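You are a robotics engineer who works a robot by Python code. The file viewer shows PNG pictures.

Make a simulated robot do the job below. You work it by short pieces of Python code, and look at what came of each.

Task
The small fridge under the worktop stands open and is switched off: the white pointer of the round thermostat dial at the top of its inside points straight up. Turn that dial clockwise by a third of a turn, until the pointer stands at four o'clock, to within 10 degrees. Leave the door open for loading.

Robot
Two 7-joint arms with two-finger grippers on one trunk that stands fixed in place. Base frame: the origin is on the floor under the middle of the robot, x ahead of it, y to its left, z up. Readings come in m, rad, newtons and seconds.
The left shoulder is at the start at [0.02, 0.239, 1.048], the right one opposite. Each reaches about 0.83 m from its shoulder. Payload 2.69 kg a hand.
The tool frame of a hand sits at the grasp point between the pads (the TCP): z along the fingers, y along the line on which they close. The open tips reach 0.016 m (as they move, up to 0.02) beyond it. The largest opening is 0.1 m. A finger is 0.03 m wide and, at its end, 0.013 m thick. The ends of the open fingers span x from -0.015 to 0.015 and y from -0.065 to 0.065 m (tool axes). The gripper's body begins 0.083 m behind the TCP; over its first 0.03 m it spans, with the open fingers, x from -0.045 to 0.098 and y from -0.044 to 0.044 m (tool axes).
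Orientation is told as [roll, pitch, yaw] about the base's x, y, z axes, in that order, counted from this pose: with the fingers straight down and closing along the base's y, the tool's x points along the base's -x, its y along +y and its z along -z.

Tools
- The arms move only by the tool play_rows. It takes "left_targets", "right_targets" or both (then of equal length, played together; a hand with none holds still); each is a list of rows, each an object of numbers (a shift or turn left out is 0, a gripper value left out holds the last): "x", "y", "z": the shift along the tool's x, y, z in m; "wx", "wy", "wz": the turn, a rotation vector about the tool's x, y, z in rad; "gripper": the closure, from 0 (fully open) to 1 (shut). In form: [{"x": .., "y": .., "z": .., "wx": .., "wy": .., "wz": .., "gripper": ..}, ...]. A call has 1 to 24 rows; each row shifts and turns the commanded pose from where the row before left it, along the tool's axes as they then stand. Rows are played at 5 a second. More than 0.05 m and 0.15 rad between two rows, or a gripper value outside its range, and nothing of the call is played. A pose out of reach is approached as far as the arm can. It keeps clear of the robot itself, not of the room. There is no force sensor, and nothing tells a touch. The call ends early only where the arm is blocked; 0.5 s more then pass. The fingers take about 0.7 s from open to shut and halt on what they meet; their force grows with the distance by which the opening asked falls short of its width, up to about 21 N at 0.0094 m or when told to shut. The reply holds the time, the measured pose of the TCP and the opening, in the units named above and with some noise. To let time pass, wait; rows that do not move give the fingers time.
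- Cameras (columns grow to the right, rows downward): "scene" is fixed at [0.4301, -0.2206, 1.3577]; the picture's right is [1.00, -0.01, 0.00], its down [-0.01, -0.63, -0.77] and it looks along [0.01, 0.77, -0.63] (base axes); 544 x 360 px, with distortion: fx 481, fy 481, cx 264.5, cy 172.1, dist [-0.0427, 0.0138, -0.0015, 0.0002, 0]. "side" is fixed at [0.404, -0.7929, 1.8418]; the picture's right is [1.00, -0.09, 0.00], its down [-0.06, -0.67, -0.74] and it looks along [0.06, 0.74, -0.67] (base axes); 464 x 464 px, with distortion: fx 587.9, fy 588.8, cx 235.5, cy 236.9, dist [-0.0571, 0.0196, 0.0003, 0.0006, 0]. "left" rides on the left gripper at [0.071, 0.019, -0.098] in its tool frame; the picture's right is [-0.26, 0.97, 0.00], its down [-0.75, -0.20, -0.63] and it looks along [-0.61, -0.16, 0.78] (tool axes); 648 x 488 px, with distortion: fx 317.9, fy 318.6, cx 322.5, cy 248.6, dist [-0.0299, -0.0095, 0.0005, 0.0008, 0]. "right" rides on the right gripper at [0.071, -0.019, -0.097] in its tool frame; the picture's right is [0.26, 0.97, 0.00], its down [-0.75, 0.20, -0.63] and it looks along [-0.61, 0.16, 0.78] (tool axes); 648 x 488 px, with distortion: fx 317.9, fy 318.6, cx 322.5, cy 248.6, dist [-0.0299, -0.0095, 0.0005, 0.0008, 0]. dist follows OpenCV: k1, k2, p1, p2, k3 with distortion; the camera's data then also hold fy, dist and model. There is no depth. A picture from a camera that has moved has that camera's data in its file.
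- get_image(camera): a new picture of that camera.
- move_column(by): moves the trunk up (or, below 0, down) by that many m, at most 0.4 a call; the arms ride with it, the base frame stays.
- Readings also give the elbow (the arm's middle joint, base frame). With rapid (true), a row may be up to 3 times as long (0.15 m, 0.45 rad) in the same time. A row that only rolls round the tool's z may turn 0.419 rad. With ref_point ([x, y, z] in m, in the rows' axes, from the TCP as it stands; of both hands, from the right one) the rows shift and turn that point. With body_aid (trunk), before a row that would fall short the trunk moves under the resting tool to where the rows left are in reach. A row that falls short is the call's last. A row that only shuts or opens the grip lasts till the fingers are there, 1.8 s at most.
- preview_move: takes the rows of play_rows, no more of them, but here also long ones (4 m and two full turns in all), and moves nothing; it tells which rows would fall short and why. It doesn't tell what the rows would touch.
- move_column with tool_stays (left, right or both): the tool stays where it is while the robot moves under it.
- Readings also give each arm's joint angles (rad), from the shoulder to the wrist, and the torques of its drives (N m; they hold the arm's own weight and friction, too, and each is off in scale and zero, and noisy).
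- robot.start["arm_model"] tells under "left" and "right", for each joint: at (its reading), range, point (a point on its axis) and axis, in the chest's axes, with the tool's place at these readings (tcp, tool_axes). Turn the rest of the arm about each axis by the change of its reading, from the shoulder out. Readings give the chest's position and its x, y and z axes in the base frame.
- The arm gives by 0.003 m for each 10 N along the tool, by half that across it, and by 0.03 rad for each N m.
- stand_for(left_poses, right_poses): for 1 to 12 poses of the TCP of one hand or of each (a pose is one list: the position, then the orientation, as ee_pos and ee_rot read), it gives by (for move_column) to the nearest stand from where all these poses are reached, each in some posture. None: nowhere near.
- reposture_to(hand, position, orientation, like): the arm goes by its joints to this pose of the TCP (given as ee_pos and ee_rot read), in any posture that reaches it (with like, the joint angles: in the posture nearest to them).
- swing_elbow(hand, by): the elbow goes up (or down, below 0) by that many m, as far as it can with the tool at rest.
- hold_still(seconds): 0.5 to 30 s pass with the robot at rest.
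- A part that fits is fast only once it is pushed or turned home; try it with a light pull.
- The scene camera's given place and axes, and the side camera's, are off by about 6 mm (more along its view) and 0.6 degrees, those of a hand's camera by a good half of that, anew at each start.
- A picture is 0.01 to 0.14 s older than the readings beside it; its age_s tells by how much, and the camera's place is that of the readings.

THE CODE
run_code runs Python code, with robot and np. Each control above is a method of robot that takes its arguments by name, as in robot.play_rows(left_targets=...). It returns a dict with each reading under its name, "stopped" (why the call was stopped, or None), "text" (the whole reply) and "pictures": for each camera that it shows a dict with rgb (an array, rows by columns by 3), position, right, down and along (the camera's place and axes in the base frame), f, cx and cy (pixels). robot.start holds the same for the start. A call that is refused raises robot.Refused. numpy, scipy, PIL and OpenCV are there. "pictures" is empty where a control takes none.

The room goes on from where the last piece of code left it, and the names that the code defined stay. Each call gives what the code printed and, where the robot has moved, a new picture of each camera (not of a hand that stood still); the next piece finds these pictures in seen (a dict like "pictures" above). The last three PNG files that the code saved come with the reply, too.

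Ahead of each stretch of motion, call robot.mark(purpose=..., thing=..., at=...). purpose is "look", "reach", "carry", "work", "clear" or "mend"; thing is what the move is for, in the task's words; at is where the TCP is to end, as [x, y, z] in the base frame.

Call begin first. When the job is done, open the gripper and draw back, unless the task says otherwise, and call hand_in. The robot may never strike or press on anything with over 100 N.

Request:
begin()

```text
The code runs in /workdir/runs/start0.
time: 0.0
left_ee_pos: [0.2494, 0.3489, 0.9196]
left_ee_rot: [-0.004, 0.005, 0.001]
left_grip_width: 0.1001
left_joint angles: [3.0, -0.072, -0.539, 2.506, 0.271, -0.559, -0.759]
left_joint torques: [7.25, -2.18, -1.05, -3.88, -0.06, 0.02, 0.0]
left_elbow: [0.0906, 0.2283, 1.364]
right_ee_pos: [0.427, 0.061, 0.9543]
right_ee_rot: [-0.001, -0.001, -0.003]
right_grip_width: 0.0999
right_joint angles: [1.958, 0.047, 1.457, 1.449, 1.95, 1.529, -1.77]
right_joint torques: [16.66, 2.92, 6.83, -2.35, 0.05, -0.03, 0.12]
right_elbow: [0.3215, -0.2261, 1.1673]
trunk travel left (down, up): [-0.275, 0.415]
chest position: [0.0176, -0.0011, 1.0477]
chest axes: [[0.9999, -0.0003, -0.0172], [0.0003, 1.0, 0.0], [0.0172, 0.0, 0.9999]]
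at 0 s; pictures: scene, right, left, side
```

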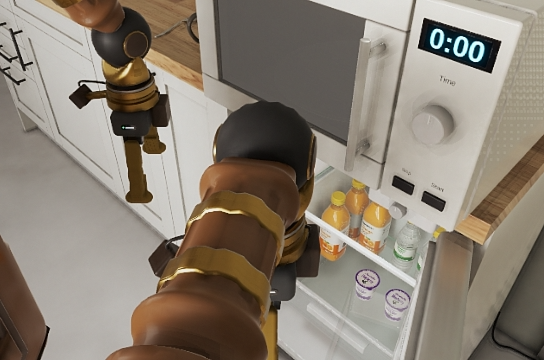

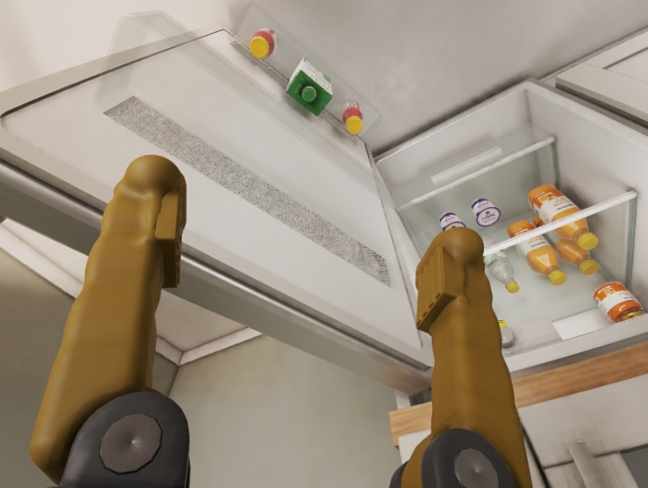

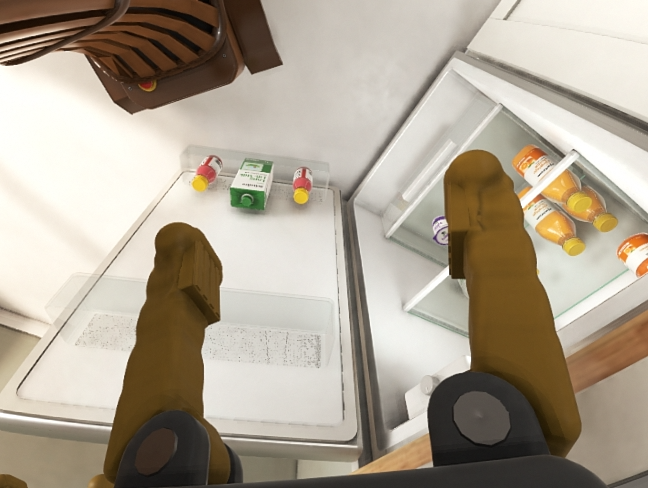

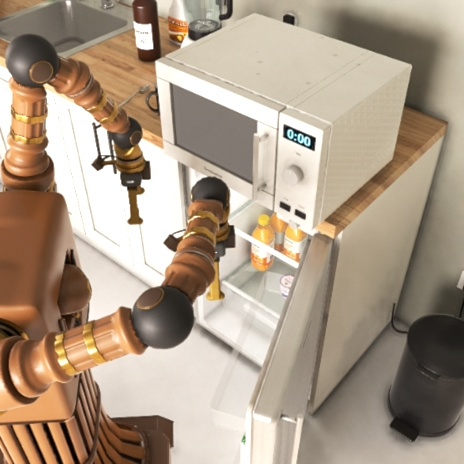

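```python
import numpy as np, cv2
from PIL import Image
S=robot.start
print(S.keys())
for k,p in S['pictures'].items():
    print(k,{a:b for a,b in p.items() if a!='rgb'})
print(S['arm_model'])
def save(name,rgb,box=None,s=2):
    im=Image.fromarray(rgb)
    if box: im=im.crop(box)
    im=im.resize((int(im.width*s),int(im.height*s)),Image.BICUBIC); im.save(name)
save('a.png',S['pictures']['scene']['rgb'],(272,150,544,360),4)
save('b.png',S['pictures']['left']['rgb'],(330,280,560,488),4)
save('c.png',S['pictures']['right']['rgb'],(380,200,648,420),4)
```

```text
dict_keys(['stopped', 'text', 'time', 'left_ee_pos', 'left_ee_rot', 'left_grip_width', 'left_joint angles', 'left_joint torques', 'left_elbow', 'right_ee_pos', 'right_ee_rot', 'right_grip_width', 'right_joint angles', 'right_joint torques', 'right_elbow', 'trunk travel left (down, up)', 'chest position', 'chest axes', 'pictures', 'arm_model'])
scene {'position': array([ 0.4301, -0.2206,  1.3577]), 'right': array([ 0.9999, -0.0133,  0.    ]), 'down': array([-0.0084, -0.6328, -0.7743]), 'along': array([ 0.0103,  0.7742, -0.6328]), 'f': 481.0, 'cx': 264.5, 'cy': 172.1, 'fy': 481.0, 'dist': array([-0.0427,  0.0138, -0.0015,  0.0002,  0.    ]), 'model': 'radial', 'age_s': 0.021}
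right {'position': array([0.3558, 0.0426, 1.0527]), 'right': array([-0.2582,  0.9661,  0.001 ]), 'down': array([0.7499, 0.1998, 0.6307]), 'along': array([ 0.6092,  0.1636, -0.7761]), 'f': 317.9, 'cx': 322.5, 'cy': 248.6, 'fy': 318.6, 'dist': array([-0.0299, -0.0095,  0.0005,  0.0008,  0.    ]), 'model': 'radial', 'age_s': 0.034}
left {'position': array([0.1794, 0.3677, 1.0157]), 'right': array([ 0.2595,  0.9657, -0.0042]), 'down': array([ 0.7534, -0.1997,  0.6265]), 'along': array([ 0.6042, -0.1658, -0.7794]), 'f': 317.9, 'cx': 322.5, 'cy': 248.6, 'fy': 318.6, 'dist': array([-0.0299, -0.0095,  0.0005,  0.0008,  0.    ]), 'model': 'radial', 'age_s': 0.038}
side {'position': array([ 0.404 , -0.7929,  1.8418]), 'right': array([ 0.9964, -0.0852,  0.    ]), 'down': array([-0.0574, -0.6711, -0.7391]), 'along': array([ 0.063 ,  0.7365, -0.6735]), 'f': 587.9, 'cx': 235.5, 'cy': 236.9, 'fy': 588.8, 'dist': array([-0.0571,  0.0196,  0.0003,  0.0006,  0.    ]), 'model': 'radial', 'age_s': 0.04}
{'left': {'at': [3.00005, -0.07173, -0.54, 2.50612, 0.27035, -0.55851, -0.75957], 'range': [[-1.15192, 2.96706], [-0.40143, 2.56563], [-2.56563, 2.56563], [0.03491, 2.51327], [-2.86234, 2.86234], [-2.00713, 2.00713], [-3.00197, 3.00197]], 'point': [[0.0019, 0.1697, 0.0005], [0.0019, 0.2388, 0.0005], [0.0139, 0.2318, 0.0962], [0.0671, 0.2308, 0.3175], [0.1285, 0.2763, 0.2534], [0.2112, 0.3495, 0.0838], [0.2127, 0.3494, 0.0289]], 'axis': [[0.0, -1.0, 0.0], [-0.9923, 0.0, 0.124], [-0.1236, 0.0717, -0.9897], [-0.5026, 0.8555, 0.1247], [-0.4084, -0.3621, 0.8379], [0.6879, -0.7255, 0.0217], [-0.0284, 0.0031, 0.9996]], 'slides': [False, False, False, False, False, False, False], 'tcp': [0.217, 0.3489, -0.1211], 'tool_axes': [[-0.9996, 0.0006, -0.0284], [0.0007, 1.0, -0.003], [0.0284, -0.0031, -0.9996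]]}, 'right': {'at': [1.95878, 0.048, 1.45805, 1.4488, 1.94953, 1.52838, -1.76941], 'range': [[-1.15192, 2.96706], [-0.40143, 2.56563], [-2.56563, 2.56563], [0.03491, 2.51327], [-2.86234, 2.86234], [-2.00713, 2.00713], [-3.00197, 3.00197]], 'point': [[0.0019, -0.1698, 0.0004], [0.0019, -0.2389, 0.0004], [0.0907, -0.2435, 0.0385], [0.3005, -0.225, 0.1249], [0.3461, -0.1367, 0.1333], [0.3864, 0.0615, 0.126], [0.3883, 0.0615, 0.0711]], 'axis': [[0.0, -1.0, 0.0], [0.3942, 0.0, -0.919], [0.918, -0.048, 0.3937], [-0.3867, 0.1123, 0.9153], [0.1991, 0.9793, -0.036], [-0.9796, 0.1979, -0.0342], [0.0348, -0.0005, -0.9994]], 'slides': [False, False, False, False, False, False, False], 'tcp': [0.3935, 0.0614, -0.0788], 'tool_axes': [[-0.9994, 0.0007, -0.0348], [0.0007, 1.0, -0.0004], [0.0348, -0.0005, -0.9994]]}}
at 0 s; pictures: a.png, b.png, c.png
```

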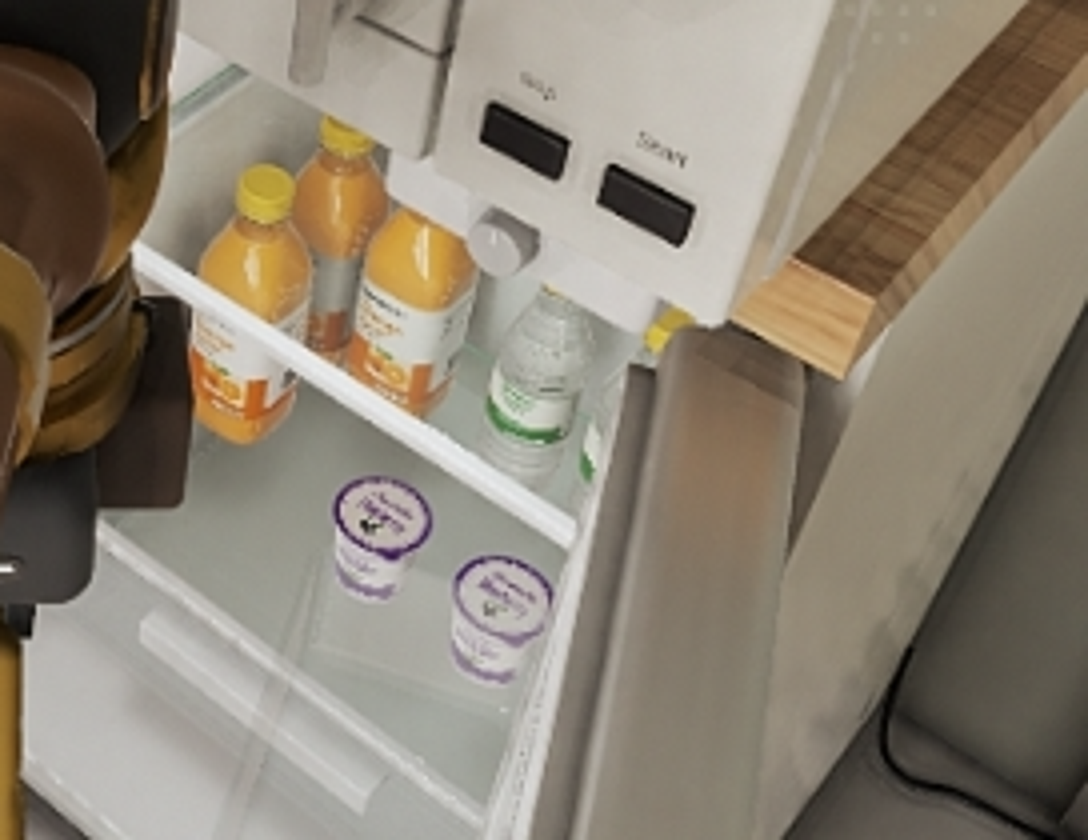

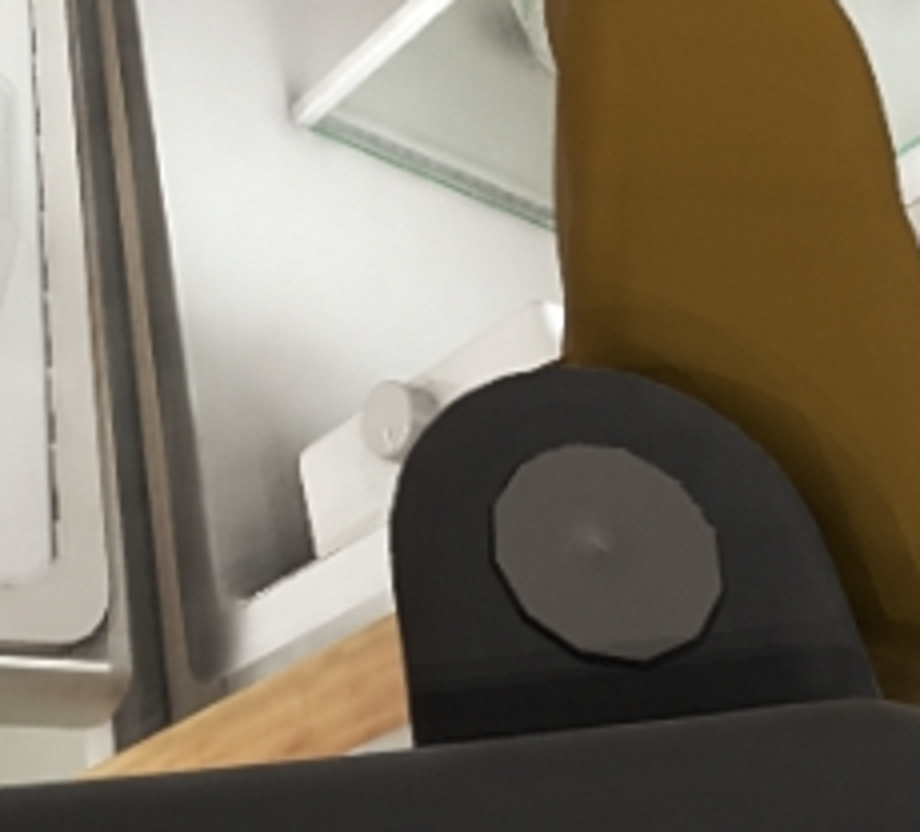

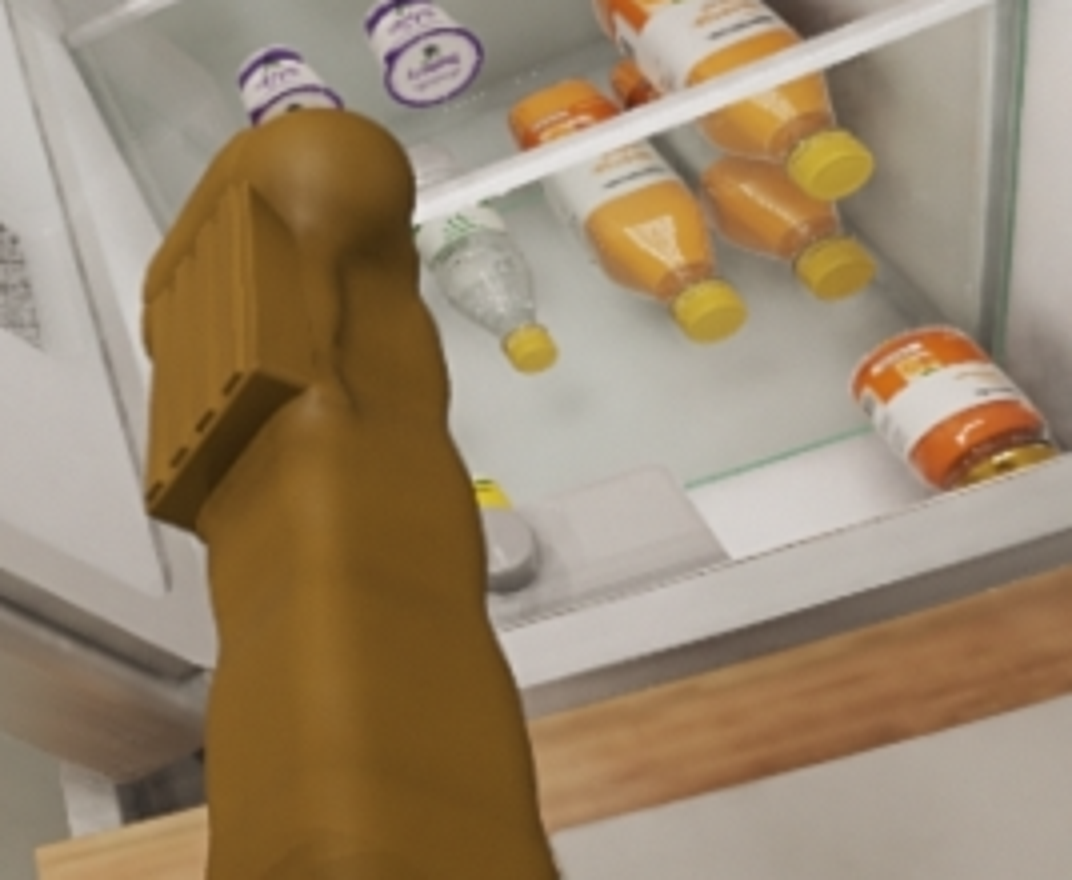

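```python
def ray(p,u,v):
    K=np.array([[p['f'],0,p['cx']],[0,p.get('fy',p['f']),p['cy']],[0,0,1]])
    n=cv2.undistortPoints(np.array([[[u,v]]],float),K,np.array(p['dist'],float))[0,0]
    d=n[0]*p['right']+n[1]*p['down']+p['along']
    return np.array(p['position']),d/np.linalg.norm(d)
def proj(p,X):
    K=np.array([[p['f'],0,p['cx']],[0,p.get('fy',p['f']),p['cy']],[0,0,1]])
    R=np.array([p['right'],p['down'],p['along']])
    Xc=(np.atleast_2d(X)-p['position'])@R.T
    return cv2.projectPoints(Xc.astype(float),np.zeros(3),np.zeros(3),K,np.array(p['dist'],float))[0][:,0]
def tri(rs):
    A=np.zeros((3,3));b=np.zeros(3)
    for o,d in rs:
        M=np.eye(3)-np.outer(d,d);A+=M;b+=M@o
    X=np.linalg.solve(A,b)
    return X,[float(np.linalg.norm(np.cross(X-o,d))) for o,d in rs]
def onz(r,z):
    o,d=r; return o+d*(z-o[2])/d[2]
P=S['pictures']
print(tri([ray(P['scene'],395.8,210.8),ray(P['left'],426.6,384.7)]))
print(tri([ray(P['scene'],395.8,210.8),ray(P['left'],426.6,384.7),ray(P['right'],501,336)]))
save('a.png',P['side']['rgb'],(150,140,400,464),3.5)
save('b.png',P['left']['rgb'],None,2)
save('c.png',P['right']['rgb'],None,2)
```

```text
(array([0.67444842, 0.39854639, 0.76341779]), [0.003245084460553906, 0.0032450844605539588])
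(array([0.67193434, 0.39955649, 0.76687912]), [0.006289213189733203, 0.0009457015634151658, 0.0054371181440660546])
at 0 s; pictures: a.png, b.png, c.png
```

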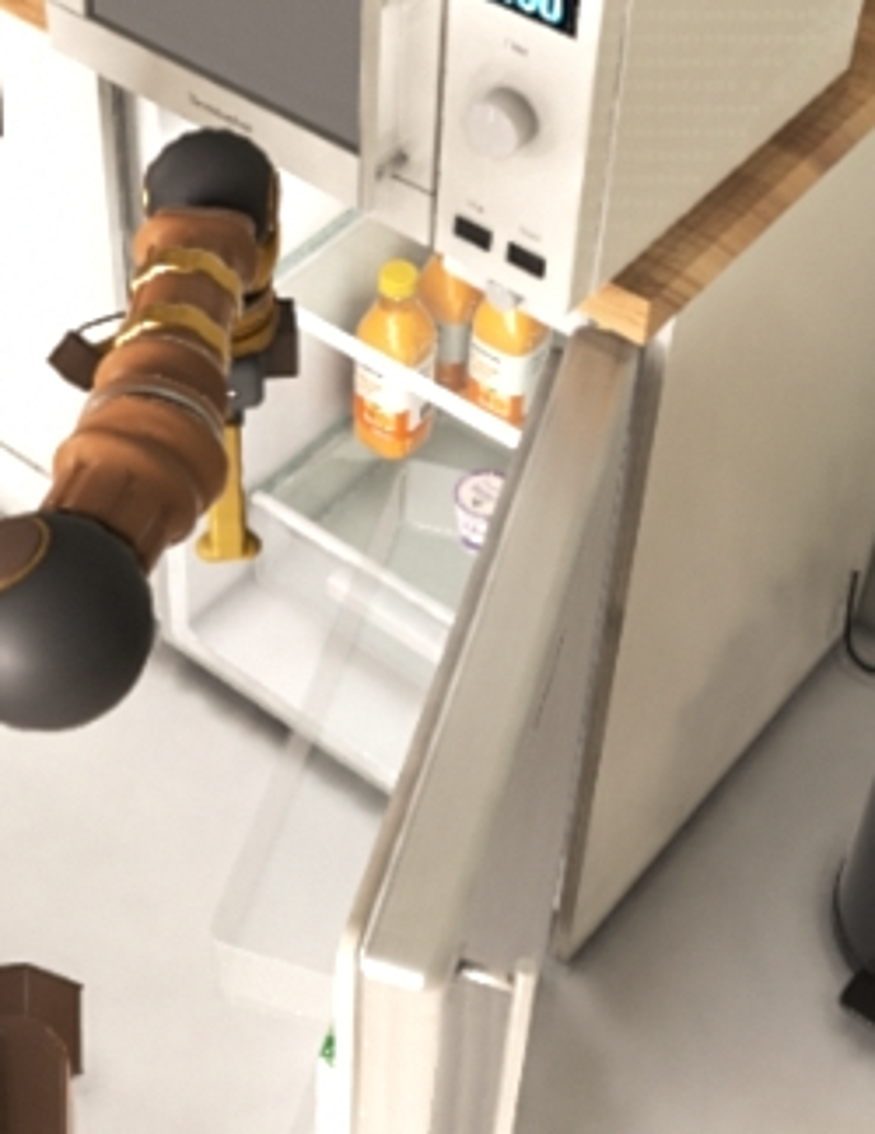

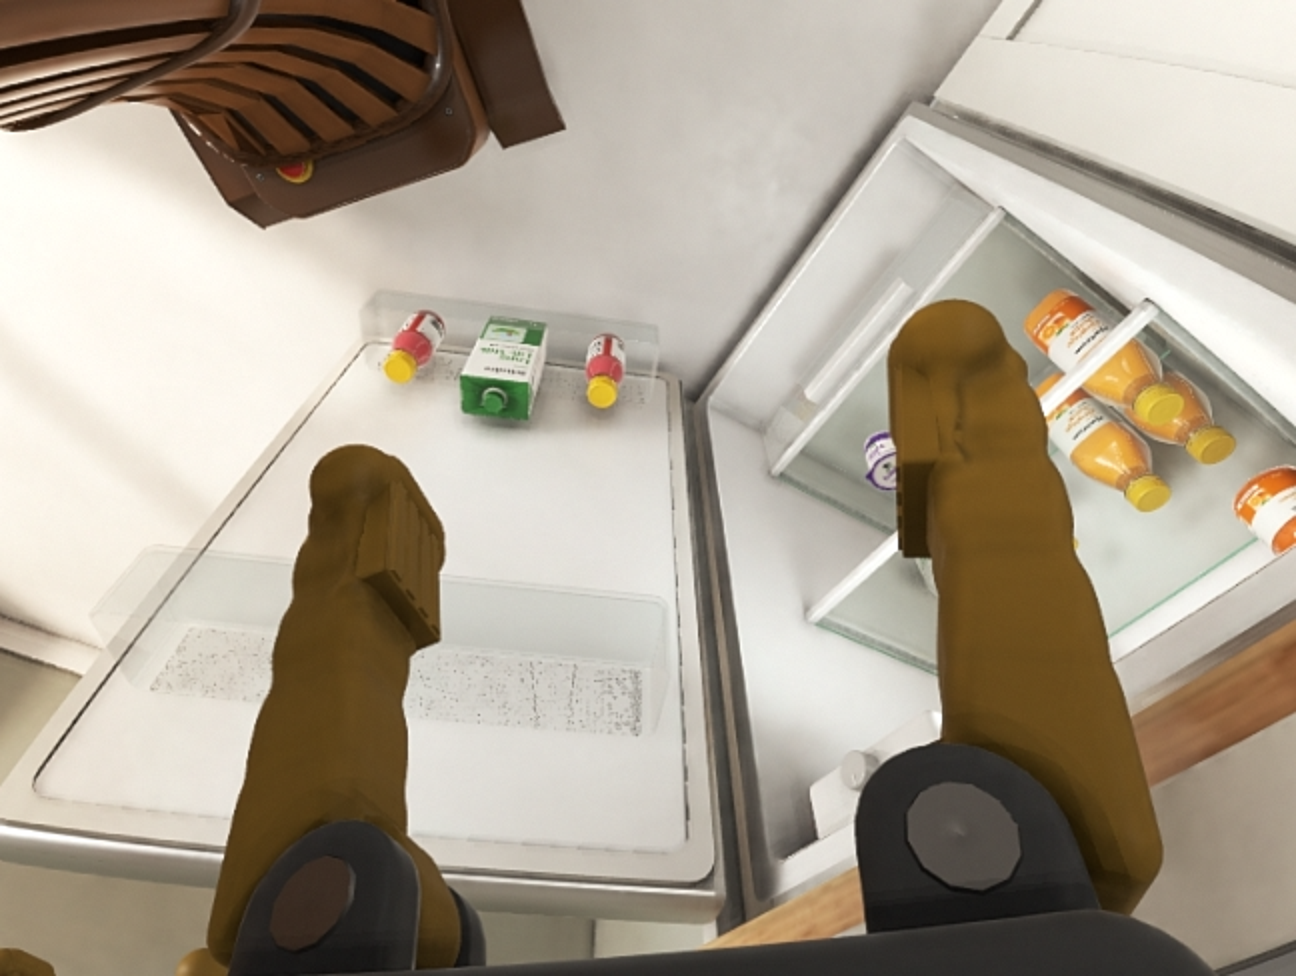

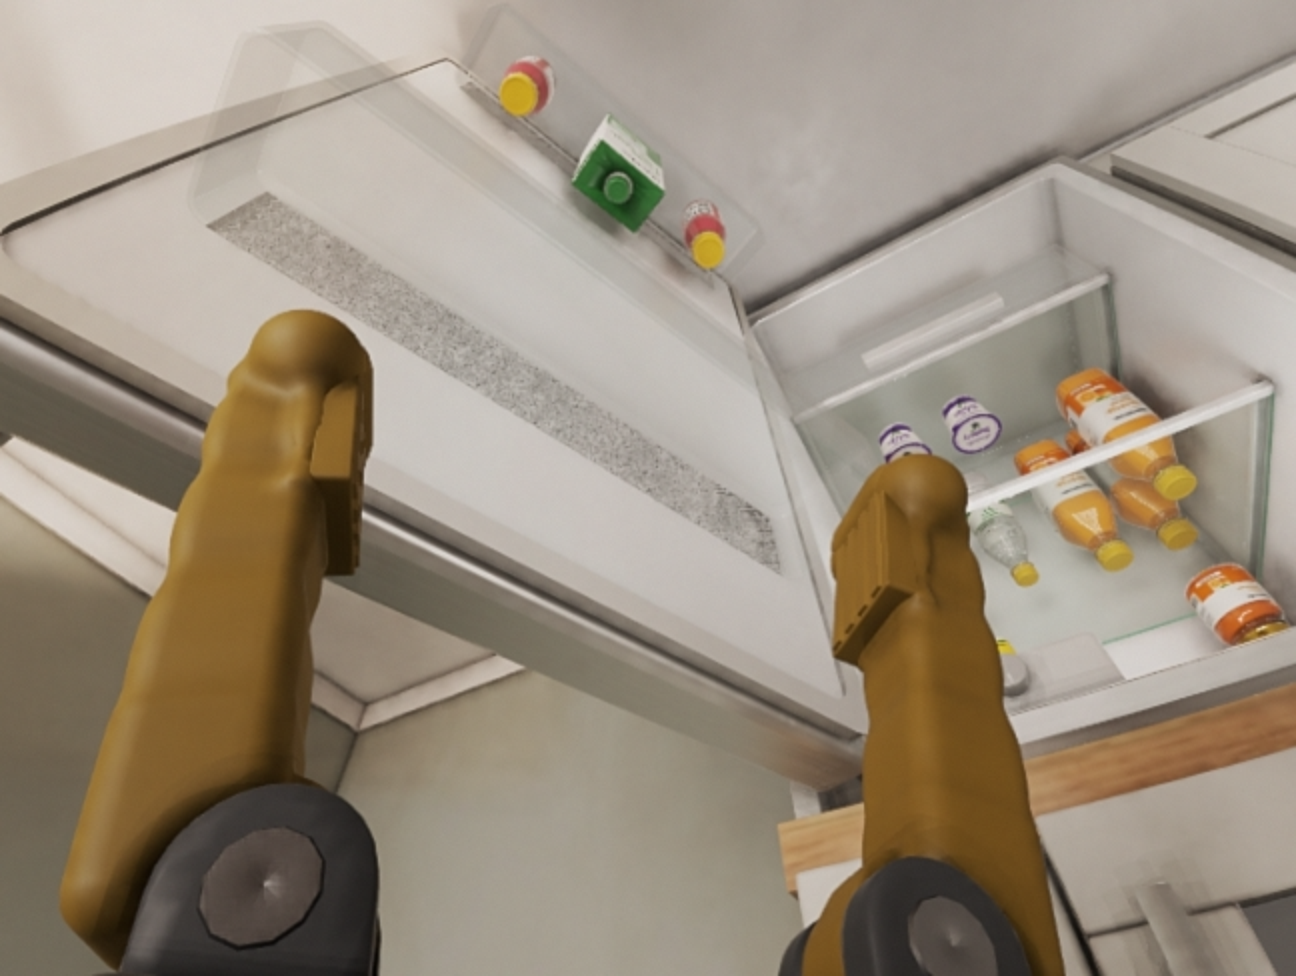

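```python
def R2(c,u,v,s=2,o=(0,0)): return ray(P[c],o[0]+(u+.5)/s-.5,o[1]+(v+.5)/s-.5)
def hdir(r1,r2):
    n=np.cross(r1[1],r2[1]); d=np.cross(n,[0,0,1]); d/=np.linalg.norm(d)
    if d[1]<0:d=-d
    return np.degrees(np.arctan2(d[1],d[0]))
print('dirs')
print(hdir(R2('right',752,320),R2('right',1058,162)),hdir(R2('right',972,503),R2('right',1270,385)),hdir(R2('right',795,415),R2('right',1108,277)),hdir(R2('right',780,825),R2('right',1296,683)))
print(hdir(R2('left',700,400),R2('left',915,103)),hdir(R2('left',810,615),R2('left',1148,305)),hdir(R2('left',772,472),R2('left',1000,210)))
so=(272,150)
print(hdir(R2('scene',135,255,4,so),R2('scene',575,532,4,so)),hdir(R2('scene',100,530,4,so),R2('scene',490,830,4,so)))
print('upper shelf L',tri([R2('right',1270,385),R2('left',1148,305)]))
print('lower shelf L',tri([R2('right',1108,277),R2('left',1000,210),R2('side',255,497,3.5,(150,140))]))
print('lower shelf R',tri([R2('right',795,415),R2('left',772,472)]))
print('bottom L',tri([R2('right',1058,162),R2('left',915,103)]))
print('worktop corner bot/top',tri([R2('right',780,825),R2('scene',840,378,4,so),R2('side',640,343,3.5,(150,140))]),tri([R2('right',787,890),R2('scene',873,297,4,so),R2('side',650,303,3.5,(150,140))]))
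print('door top free corner',tri([R2('left',-10,830),R2('side',365,960,3.5,(150,140))]))
print('door top hinge inner',tri([R2('left',718,890),R2('scene',675,345,4,so),R2('right',860,745)]))
print('bin corner',tri([R2('left',150,548),R2('right',245,33)]),tri([R2('left',92,612),R2('right',188,200),R2('side',215,935,3.5,(150,140))]))
print('box corner L',tri([R2('right',665,465,4,(380,200)),R2('scene',388,195,4,so),R2('left',540,300,4,(330,280))]))
print('box corner R',tri([R2('scene',640,335,4,so),R2('left',300,455,4,(330,280))]))
print('jar',tri([R2('right',1225,585),R2('left',1270,495)]))
print('caps',tri([R2('right',1177,482),R2('left',1160,405),R2('scene',265,185,4,so)]),tri([R2('right',1115,557),R2('left',1150,495)]))
```

```text
dirs
135.31965802663404 135.4608121455578 134.0912984425152 135.52768190462854
134.91922349023017 135.07380339467272 134.8558475072701
135.41007267906372 134.00047527632302
upper shelf L (array([0.48010421, 0.71981202, 0.5107239 ]), [0.0009526484610192104, 0.0009526484610193847])
lower shelf L (array([0.48113265, 0.71880988, 0.22760766]), [0.004500771838088413, 0.003626379505864715, 0.007398483873477338])
lower shelf R (array([0.79848061, 0.40090293, 0.21484691]), [0.0024120211244392504, 0.0024120211244392734])
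bottom L (array([0.38346021, 0.6886691 , 0.01845131]), [0.0013301417839610508, 0.0013301417839611622])
worktop corner bot/top (array([0.72948847, 0.22677996, 0.87564869]), [0.003033753382360588, 0.011975921470000608, 0.009752137936069976]) (array([0.7316483 , 0.22724306, 0.91242804]), [0.001816372518341877, 0.01024028339426957, 0.009196798029061143])
door top free corner (array([ 0.4897075 , -0.19868985,  0.8378995 ]), [0.0005324753990823046, 0.0005324753990823964])
door top hinge inner (array([0.70346508, 0.2811997 , 0.82717311]), [0.003696125957849843, 0.006209411777470263, 0.003936907788432145])
bin corner (array([ 0.43478544, -0.17750374,  0.60362655]), [0.005532156922903946, 0.005532156922903951]) (array([ 0.43080043, -0.12215358,  0.74219654]), [0.03271461301859883, 0.04842139278143577, 0.02140011598844122])
box corner L (array([0.63565994, 0.46132532, 0.74567019]), [0.007789859940992898, 0.009908741501006263, 0.002741030733981411])
box corner R (array([0.73396383, 0.3621702 , 0.74303088]), [0.0038720159941666764, 0.003872015994166753])
jar (array([0.71057008, 0.87213816, 0.53475537]), [0.0014454004567503057, 0.0014454004567502538])
caps (array([0.65103678, 0.81269942, 0.42876962]), [0.007964912168635799, 0.0012638485113215915, 0.007295596841379436]) (array([0.77049187, 0.81840615, 0.44256672]), [0.00046547313462632993, 0.00046547313462648964])
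at 0 s; pictures: none, as the robot has not moved
```

```python
from scipy.spatial.transform import Rotation as Rot, Slerp
R0=np.diag([-1.,1,-1])
def Rof(rpy): return Rot.from_euler('xyz',rpy).as_matrix()@R0
def rpyof(R): return Rot.from_matrix(R@R0.T).as_euler('xyz')
n=np.array([1,1,0])/2**.5; t=np.array([-1,1,0])/2**.5; up=np.array([0,0,1.])
def F(X): return np.round([X@n,X@t,X[2]],4)
def toolR(roll,n=n):
    x=-up-(-up@n)*n; x/=np.linalg.norm(x)
    return np.column_stack([x,np.cross(n,x),n])@Rot.from_rotvec([0,0,roll]).as_matrix()
def rows_from(p,R,poses,grips=None):
    rows=[]
    for i,(p2,R2_) in enumerate(poses):
        d=R.T@(p2-p); w=Rot.from_matrix(R.T@R2_).as_rotvec()
        r=dict(x=d[0],y=d[1],z=d[2],wx=w[0],wy=w[1],wz=w[2]); r={k:float(v) for k,v in r.items()}
        if grips is not None: r['gripper']=float(grips[i])
        rows.append(r); p,R=p2,R2_
    return rows
D=np.array([0.673,0.399,0.765])
p0=np.array(S['left_ee_pos']);Rs=Rof(S['left_ee_rot'])
poses=[(D-0.11*n,toolR(0)),(D+0.005*n,toolR(0)),(D+0.005*n,toolR(2.094)),(D-0.15*n,toolR(2.094))]
r=robot.preview_move(left_targets=rows_from(p0,Rs,poses)); print(r['text']); print(r.keys())
print(robot.stand_for(left_poses=[list(p)+list(rpyof(R)) for p,R in poses])['text'])
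# microwave, frame
print('mw bottom corner',F(tri([R2('scene',720,322,4,so),R2('side',565,328,3.5,(150,140))])[0]))
print('mw handle bottom',tri([R2('scene',308,80,4,so),R2('right',1155,885)]),F(tri([R2('scene',308,80,4,so),R2('right',1155,885)])[0]))
def ona(r,a): o,d=r; return o+d*(a-o@n)/(d@n)
for a in (0.70,0.72,0.74,0.76):
    print(a,'frame lower',F(ona(R2('right',730,560,4,(380,200)),a)),F(ona(R2('left',315,560,4,(330,280)),a)),'upper',F(ona(R2('right',730,622,4,(380,200)),a)),F(ona(R2('left',330,622,4,(330,280)),a)))
```

```text
every row is in reach
dict_keys(['stopped', 'text', 'every row is in reach', 'pictures'])
solution.py:74: UserWarning: Gimbal lock detected. Setting third angle to zero since it is not possible to uniquely determine all angles.
by: -0.1
mw bottom corner [ 0.5835 -0.3441  0.9539]
mw handle bottom (array([0.54206398, 0.26837297, 0.96935418]), [0.0076091436159199735, 0.007609143615920085]) [ 0.5731 -0.1935  0.9694]
0.7 frame lower [ 0.7    -0.1329  0.8336] [ 0.7    -0.1862  0.834 ] upper [ 0.7    -0.1423  0.8515] [ 0.7    -0.1848  0.8536]
0.72 frame lower [ 0.72   -0.1287  0.8232] [ 0.72   -0.2066  0.8223] upper [ 0.72   -0.1385  0.8419] [ 0.72   -0.2051  0.8432]
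0.74 frame lower [ 0.74   -0.1245  0.8127] [ 0.74   -0.227   0.8107] upper [ 0.74   -0.1347  0.8323] [ 0.74   -0.2254  0.8329]
0.76 frame lower [ 0.76   -0.1202  0.8022] [ 0.76   -0.2474  0.7991] upper [ 0.76   -0.1309  0.8226] [ 0.76   -0.2457  0.8225]
at 0 s; pictures: scene, side
```

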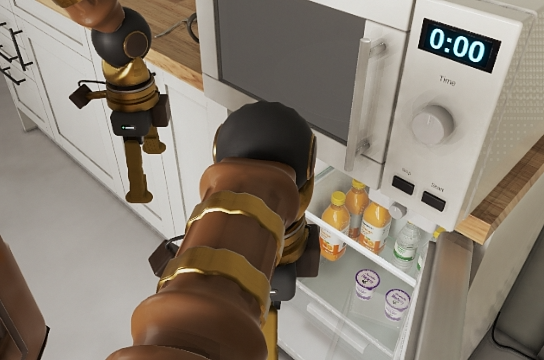

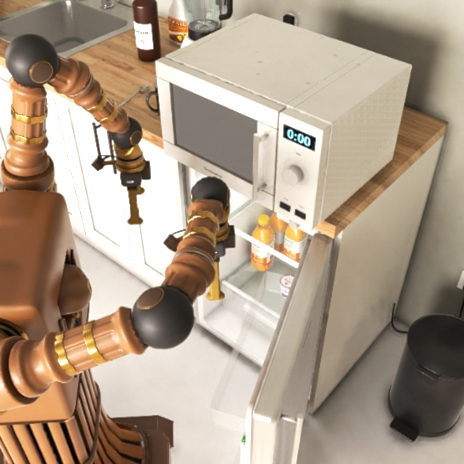

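```python
from scipy.optimize import least_squares
AM=S['arm_model']['left']
def fk(q,cp,ca):
    R=np.eye(3);T=np.zeros(3);pts=[]
    for i in range(7):
        a=np.array(AM['axis'][i]);a=a/np.linalg.norm(a);p=np.array(AM['point'][i])
        pts.append(R@p+T)
        Ri=Rot.from_rotvec(a*(q[i]-AM['at'][i])).as_matrix()
        T=T+R@(p-Ri@p);R=R@Ri
    C=np.array(ca).T
    return cp+C@(R@np.array(AM['tcp'])+T), C@R@np.array(AM['tool_axes']).T, [cp+C@p for p in pts]
cp=np.array(S['chest position']);ca=np.array(S['chest axes'])
q0=np.array(S['left_joint angles'])
print(fk(q0,cp,ca))
lo,hi=np.array(AM['range']).T
def ik(p,R,q,cp,w=0.003):
    def f(x):
        pp,RR,_=fk(x,cp,ca)
        return np.r_[(pp-p),0.3*Rot.from_matrix(RR@R.T).as_rotvec(),w*(x-q)]
    r=least_squares(f,np.clip(q,lo+1e-3,hi-1e-3),bounds=(lo,hi)); return r.x,np.linalg.norm(r.fun[:6])
for dz in (0,-0.1):
    q=q0;pp,RR=p0+[0,0,dz],Rs
    for p,R in poses:
        sl=Slerp([0,1],Rot.from_matrix([RR,R]))
        for s in np.linspace(0,1,13)[1:]:
            q,e=ik(pp+(p-pp)*s,sl(s).as_matrix(),q,cp+[0,0,dz])
        pp,RR=p,R
        print(dz,q.round(2),round(e,4),'elbow',fk(q,cp+[0,0,dz],ca)[2][3].round(3),'wrist',fk(q,cp+[0,0,dz],ca)[2][5].round(3))
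```

```text
(array([0.23272048, 0.34743615, 0.92288952]), array([[-9.99989977e-01,  8.75237688e-04,  1.10619060e-02],
       [ 8.22654193e-04,  9.99998525e-01, -3.52061610e-03],
       [-1.10629513e-02, -3.42481752e-03, -9.99988728e-01]]), [array([0.01955932, 0.16859943, 1.04816727]), array([0.01958005, 0.23769943, 1.04816727]), array([0.03322729, 0.23066979, 1.14364874]), array([0.09025378, 0.22956744, 1.36400449]), array([0.15060488, 0.27499835, 1.29886216]), array([0.23047442, 0.34812233, 1.12786884]), array([0.23102224, 0.34799928, 1.0729485 ])])
0 [ 1.65 -0.14  0.01  1.36  0.95  1.4  -0.23] 0.0 elbow [0.34  0.192 1.043] wrist [0.45  0.176 0.765]
0 [ 1.49  0.01 -0.06  0.89  0.89  1.12 -0.42] 0.0 elbow [0.339 0.243 0.993] wrist [0.532 0.258 0.765]
0 [ 1.47 -0.11 -0.34  0.89  1.13  1.   -2.43] 0.0 elbow [0.336 0.211 0.987] wrist [0.532 0.258 0.765]
0 [ 1.66 -0.4  -0.2   1.47  1.2   1.29 -2.17] 0.0 elbow [0.32  0.117 1.045] wrist [0.422 0.148 0.765]
-0.1 [ 1.94 -0.24 -0.06  1.61  1.04  1.28 -0.2 ] 0.0 elbow [0.322 0.162 1.035] wrist [0.45  0.176 0.765]
-0.1 [ 1.8  -0.07 -0.17  1.21  0.96  1.06 -0.35] 0.0 elbow [0.34  0.221 0.992] wrist [0.532 0.258 0.765]
-0.1 [ 1.73 -0.26 -0.5   1.21  1.2   0.86 -2.32] 0.0 elbow [0.335 0.168 0.972] wrist [0.532 0.258 0.765]
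-0.1 [ 1.98 -0.4  -0.1   1.71  1.17  1.24 -2.21] 0.0 elbow [0.305 0.114 1.038] wrist [0.422 0.148 0.765]
at 0 s; pictures: none, as the robot has not moved
```

```python
def smooth(s): return s*s*(3-2*s)
def trap(N,k=3):
    v=np.minimum(np.minimum(np.arange(1,N+1),np.arange(N,0,-1))/(k+1),1.0); return np.cumsum(v)/v.sum()
pre=D-0.08*n
sl=Slerp([0,1],Rot.from_matrix([Rs,toolR(0)]))
path=[];gr=[]
for s in trap(17):
    p=p0+(pre-p0)*s
    p[2]=p0[2]+(pre[2]-p0[2])*(1-(1-s)**1.6)
    path.append((p,sl(s).as_matrix()));gr.append(0.4*s)
rows=rows_from(p0,Rs,path,gr)
print(max(np.linalg.norm([r['x'],r['y'],r['z']]) for r in rows),max(np.linalg.norm([r['wx'],r['wy'],r['wz']]) for r in rows))
print(robot.preview_move(left_targets=rows)['text'])
q=q0
rh=[np.array([0.427,0.126,z]) for z in np.linspace(0.94,1.04,5)]+[np.array([0.427,0.11,z]) for z in np.linspace(1.04,1.2,5)]
for p,R in path:
    q,e=ik(p,R,q,cp); pts=fk(q,cp,ca)[2]
    arm=[pts[3]+(pts[5]-pts[3])*s for s in np.linspace(0,1,12)]+[pts[5]+(p-pts[5])*s for s in np.linspace(0,1,10)]
    dm=min(np.hypot(max(0,0.57-x@n),max(0,0.91-x[2])) for x in arm)
    dr=min(np.linalg.norm(x-y) for x in arm for y in rh)
    print(p.round(3),q.round(2),'mw %.3f rh %.3f'%(dm,dr))
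```

```text
0.03077241974595577 0.12308260077093953
every row is in reach
[0.256 0.349 0.915] [ 2.93 -0.06 -0.5   2.45  0.3  -0.53 -0.73] mw 0.142 rh 0.281
[0.269 0.349 0.907] [ 2.91 -0.04 -0.47  2.46  0.34 -0.44 -0.72] mw 0.133 rh 0.274
[0.289 0.348 0.894] [ 2.88 -0.   -0.42  2.47  0.39 -0.29 -0.7 ] mw 0.121 rh 0.263
[0.315 0.348 0.878] [ 2.82  0.05 -0.35  2.47  0.44 -0.07 -0.66] mw 0.106 rh 0.250
[0.341 0.347 0.863] [ 2.74  0.11 -0.27  2.47  0.47  0.14 -0.6 ] mw 0.095 rh 0.237
[0.367 0.347 0.848] [ 2.65  0.15 -0.19  2.45  0.48  0.36 -0.54] mw 0.087 rh 0.223
[0.394 0.346 0.835] [ 2.54  0.17 -0.12  2.41  0.48  0.55 -0.46] mw 0.082 rh 0.208
[0.42  0.346 0.822] [ 2.42  0.16 -0.06  2.35  0.49  0.72 -0.39] mw 0.080 rh 0.192
[0.446 0.345 0.81 ] [ 2.31  0.13 -0.02  2.28  0.52  0.86 -0.32] mw 0.082 rh 0.175
[0.472 0.345 0.8  ] [ 2.2   0.09  0.01  2.18  0.57  0.98 -0.27] mw 0.086 rh 0.158
[0.498 0.345 0.79 ] [ 2.09  0.05  0.03  2.07  0.62  1.09 -0.23] mw 0.093 rh 0.141
[0.525 0.344 0.782] [ 1.99  0.02  0.04  1.93  0.69  1.17 -0.21] mw 0.102 rh 0.125
[0.551 0.344 0.775] [ 1.89 -0.01  0.05  1.78  0.75  1.24 -0.21] mw 0.114 rh 0.110
[0.577 0.343 0.769] [ 1.79 -0.04  0.05  1.6   0.8   1.3  -0.23] mw 0.126 rh 0.099
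[0.597 0.343 0.766] [ 1.71 -0.05  0.05  1.44  0.84  1.34 -0.25] mw 0.135 rh 0.094
[0.61  0.343 0.765] [ 1.65 -0.06  0.04  1.33  0.86  1.36 -0.28] mw 0.134 rh 0.091
[0.616 0.342 0.765] [ 1.62 -0.06  0.04  1.27  0.87  1.37 -0.29] mw 0.134 rh 0.090
at 0 s; pictures: scene, side
```

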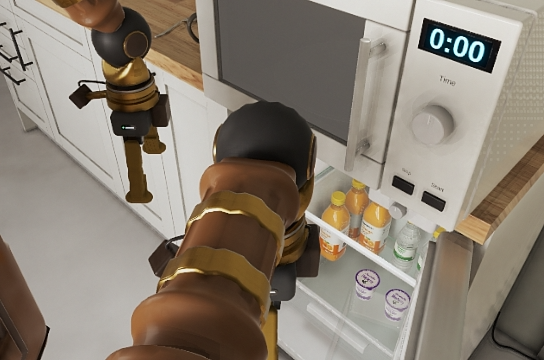

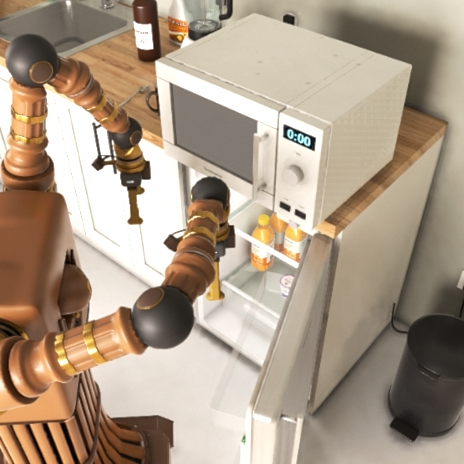

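```python
path=[];gr=[]
for s in trap(17):
    p=p0+(pre-p0)*s
    p[2]=p0[2]+(pre[2]-p0[2])*(1-(1-s)**2.5)
    path.append((p,sl(s).as_matrix()));gr.append(0.4*s)
rows=rows_from(p0,Rs,path,gr)
pv=robot.preview_move(left_targets=rows)['text'];print(pv)
if 'every row is in reach' in pv:
    robot.mark(purpose='reach',thing='thermostat dial',at=[float(v) for v in pre])
    r1=robot.play_rows(left_targets=rows);print(r1['text'])
    cmd=path[-1]
```

```text
every row is in reach
time: 4.6
left_ee_pos: [0.6146, 0.3438, 0.7634]
left_ee_rot: [-1.826, -1.568, 2.612]
left_grip_width: 0.0606
left_joint angles: [1.655, -0.016, 0.108, 1.363, 0.81, 1.457, -0.271]
left_joint torques: [18.19, 0.33, -0.54, -3.09, -0.37, 1.05, 0.02]
left_elbow: [0.3446, 0.2308, 1.0451]
right_ee_pos: [0.4271, 0.0596, 0.9557]
right_ee_rot: [-0.003, -0.001, -0.001]
right_grip_width: 0.0999
right_joint angles: [1.958, 0.051, 1.457, 1.452, 1.95, 1.529, -1.77]
right_joint torques: [16.54, 2.58, 7.0, -2.23, 0.06, -0.04, 0.14]
right_elbow: [0.323, -0.2248, 1.1707]
left joints allow a turn about the tool's z of: [1.92, -4.363]
trunk travel left (down, up): [-0.275, 0.415]
chest position: [0.0176, -0.0011, 1.0477]
chest axes: [[0.9998, -0.0002, -0.0173], [0.0002, 1.0, -0.0001], [0.0173, 0.0001, 0.9998]]
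at 5 s; pictures: scene, left, side
```

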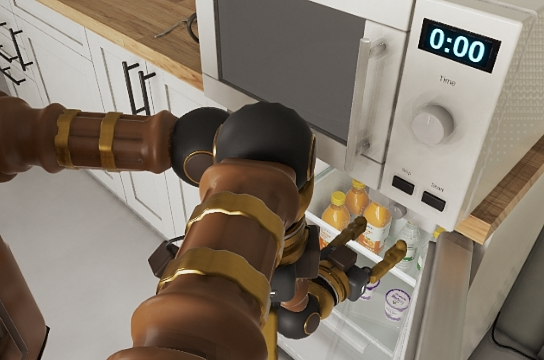

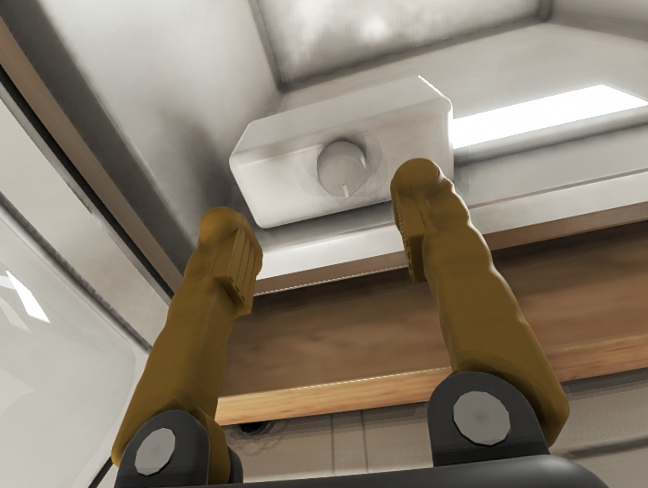

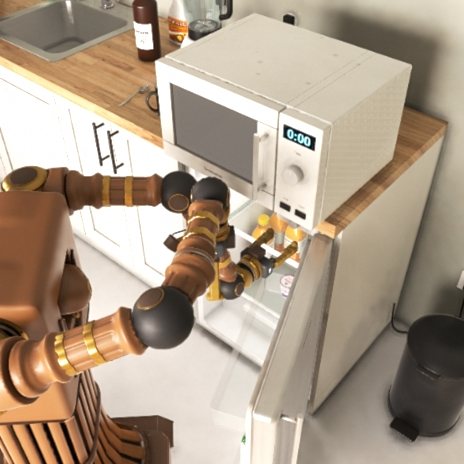

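```python
L1=seen['left'];print({a:b for a,b in L1.items() if a!='rgb'})
def avg(cam,N=6):
    ps=[]
    for i in range(N):
        g=robot.get_image(camera=cam); ps.append(g['pictures'][cam])
    p=dict(ps[-1]); p['rgb']=np.mean([x['rgb'] for x in ps],0).round().astype(np.uint8)
    for k in ('position','right','down','along'): p[k]=np.mean([x[k] for x in ps],0)
    return p
A1=avg('left');print({a:b for a,b in A1.items() if a!='rgb'})
def savec(name,rgb,box,s,lo=None,hi=None):
    c=rgb[box[1]:box[3],box[0]:box[2]].astype(float)
    lo=np.percentile(c,0.5) if lo is None else lo; hi=np.percentile(c,99.9) if hi is None else hi
    c=np.clip((c-lo)/(hi-lo)*255,0,255).astype(np.uint8)
    save(name,c,None,s)
savec('a.png',A1['rgb'],(295,120,395,220),10)
save('b.png',A1['rgb'],(200,50,500,320),4)
savec('c.png',P['left']['rgb'],(410,365,450,405),20,120,250)
```

```text
{'position': array([0.5337, 0.2885, 0.6916]), 'right': array([-0.6845,  0.682 ,  0.258 ]), 'down': array([-0.3031, -0.5879,  0.75  ]), 'along': array([0.6631, 0.4351, 0.609 ]), 'f': 317.9, 'cx': 322.5, 'cy': 248.6, 'fy': 318.6, 'dist': array([-0.0299, -0.0095,  0.0005,  0.0008,  0.    ]), 'model': 'radial', 'age_s': 0.022}
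{'position': array([0.5337, 0.2885, 0.6916]), 'right': array([-0.6845,  0.682 ,  0.258 ]), 'down': array([-0.3031, -0.5879,  0.75  ]), 'along': array([0.6631, 0.4351, 0.609 ]), 'f': 317.9, 'cx': 322.5, 'cy': 248.6, 'fy': 318.6, 'dist': array([-0.0299, -0.0095,  0.0005,  0.0008,  0.    ]), 'model': 'radial', 'age_s': 0.022}
at 5 s; pictures: a.png, b.png, c.png
```

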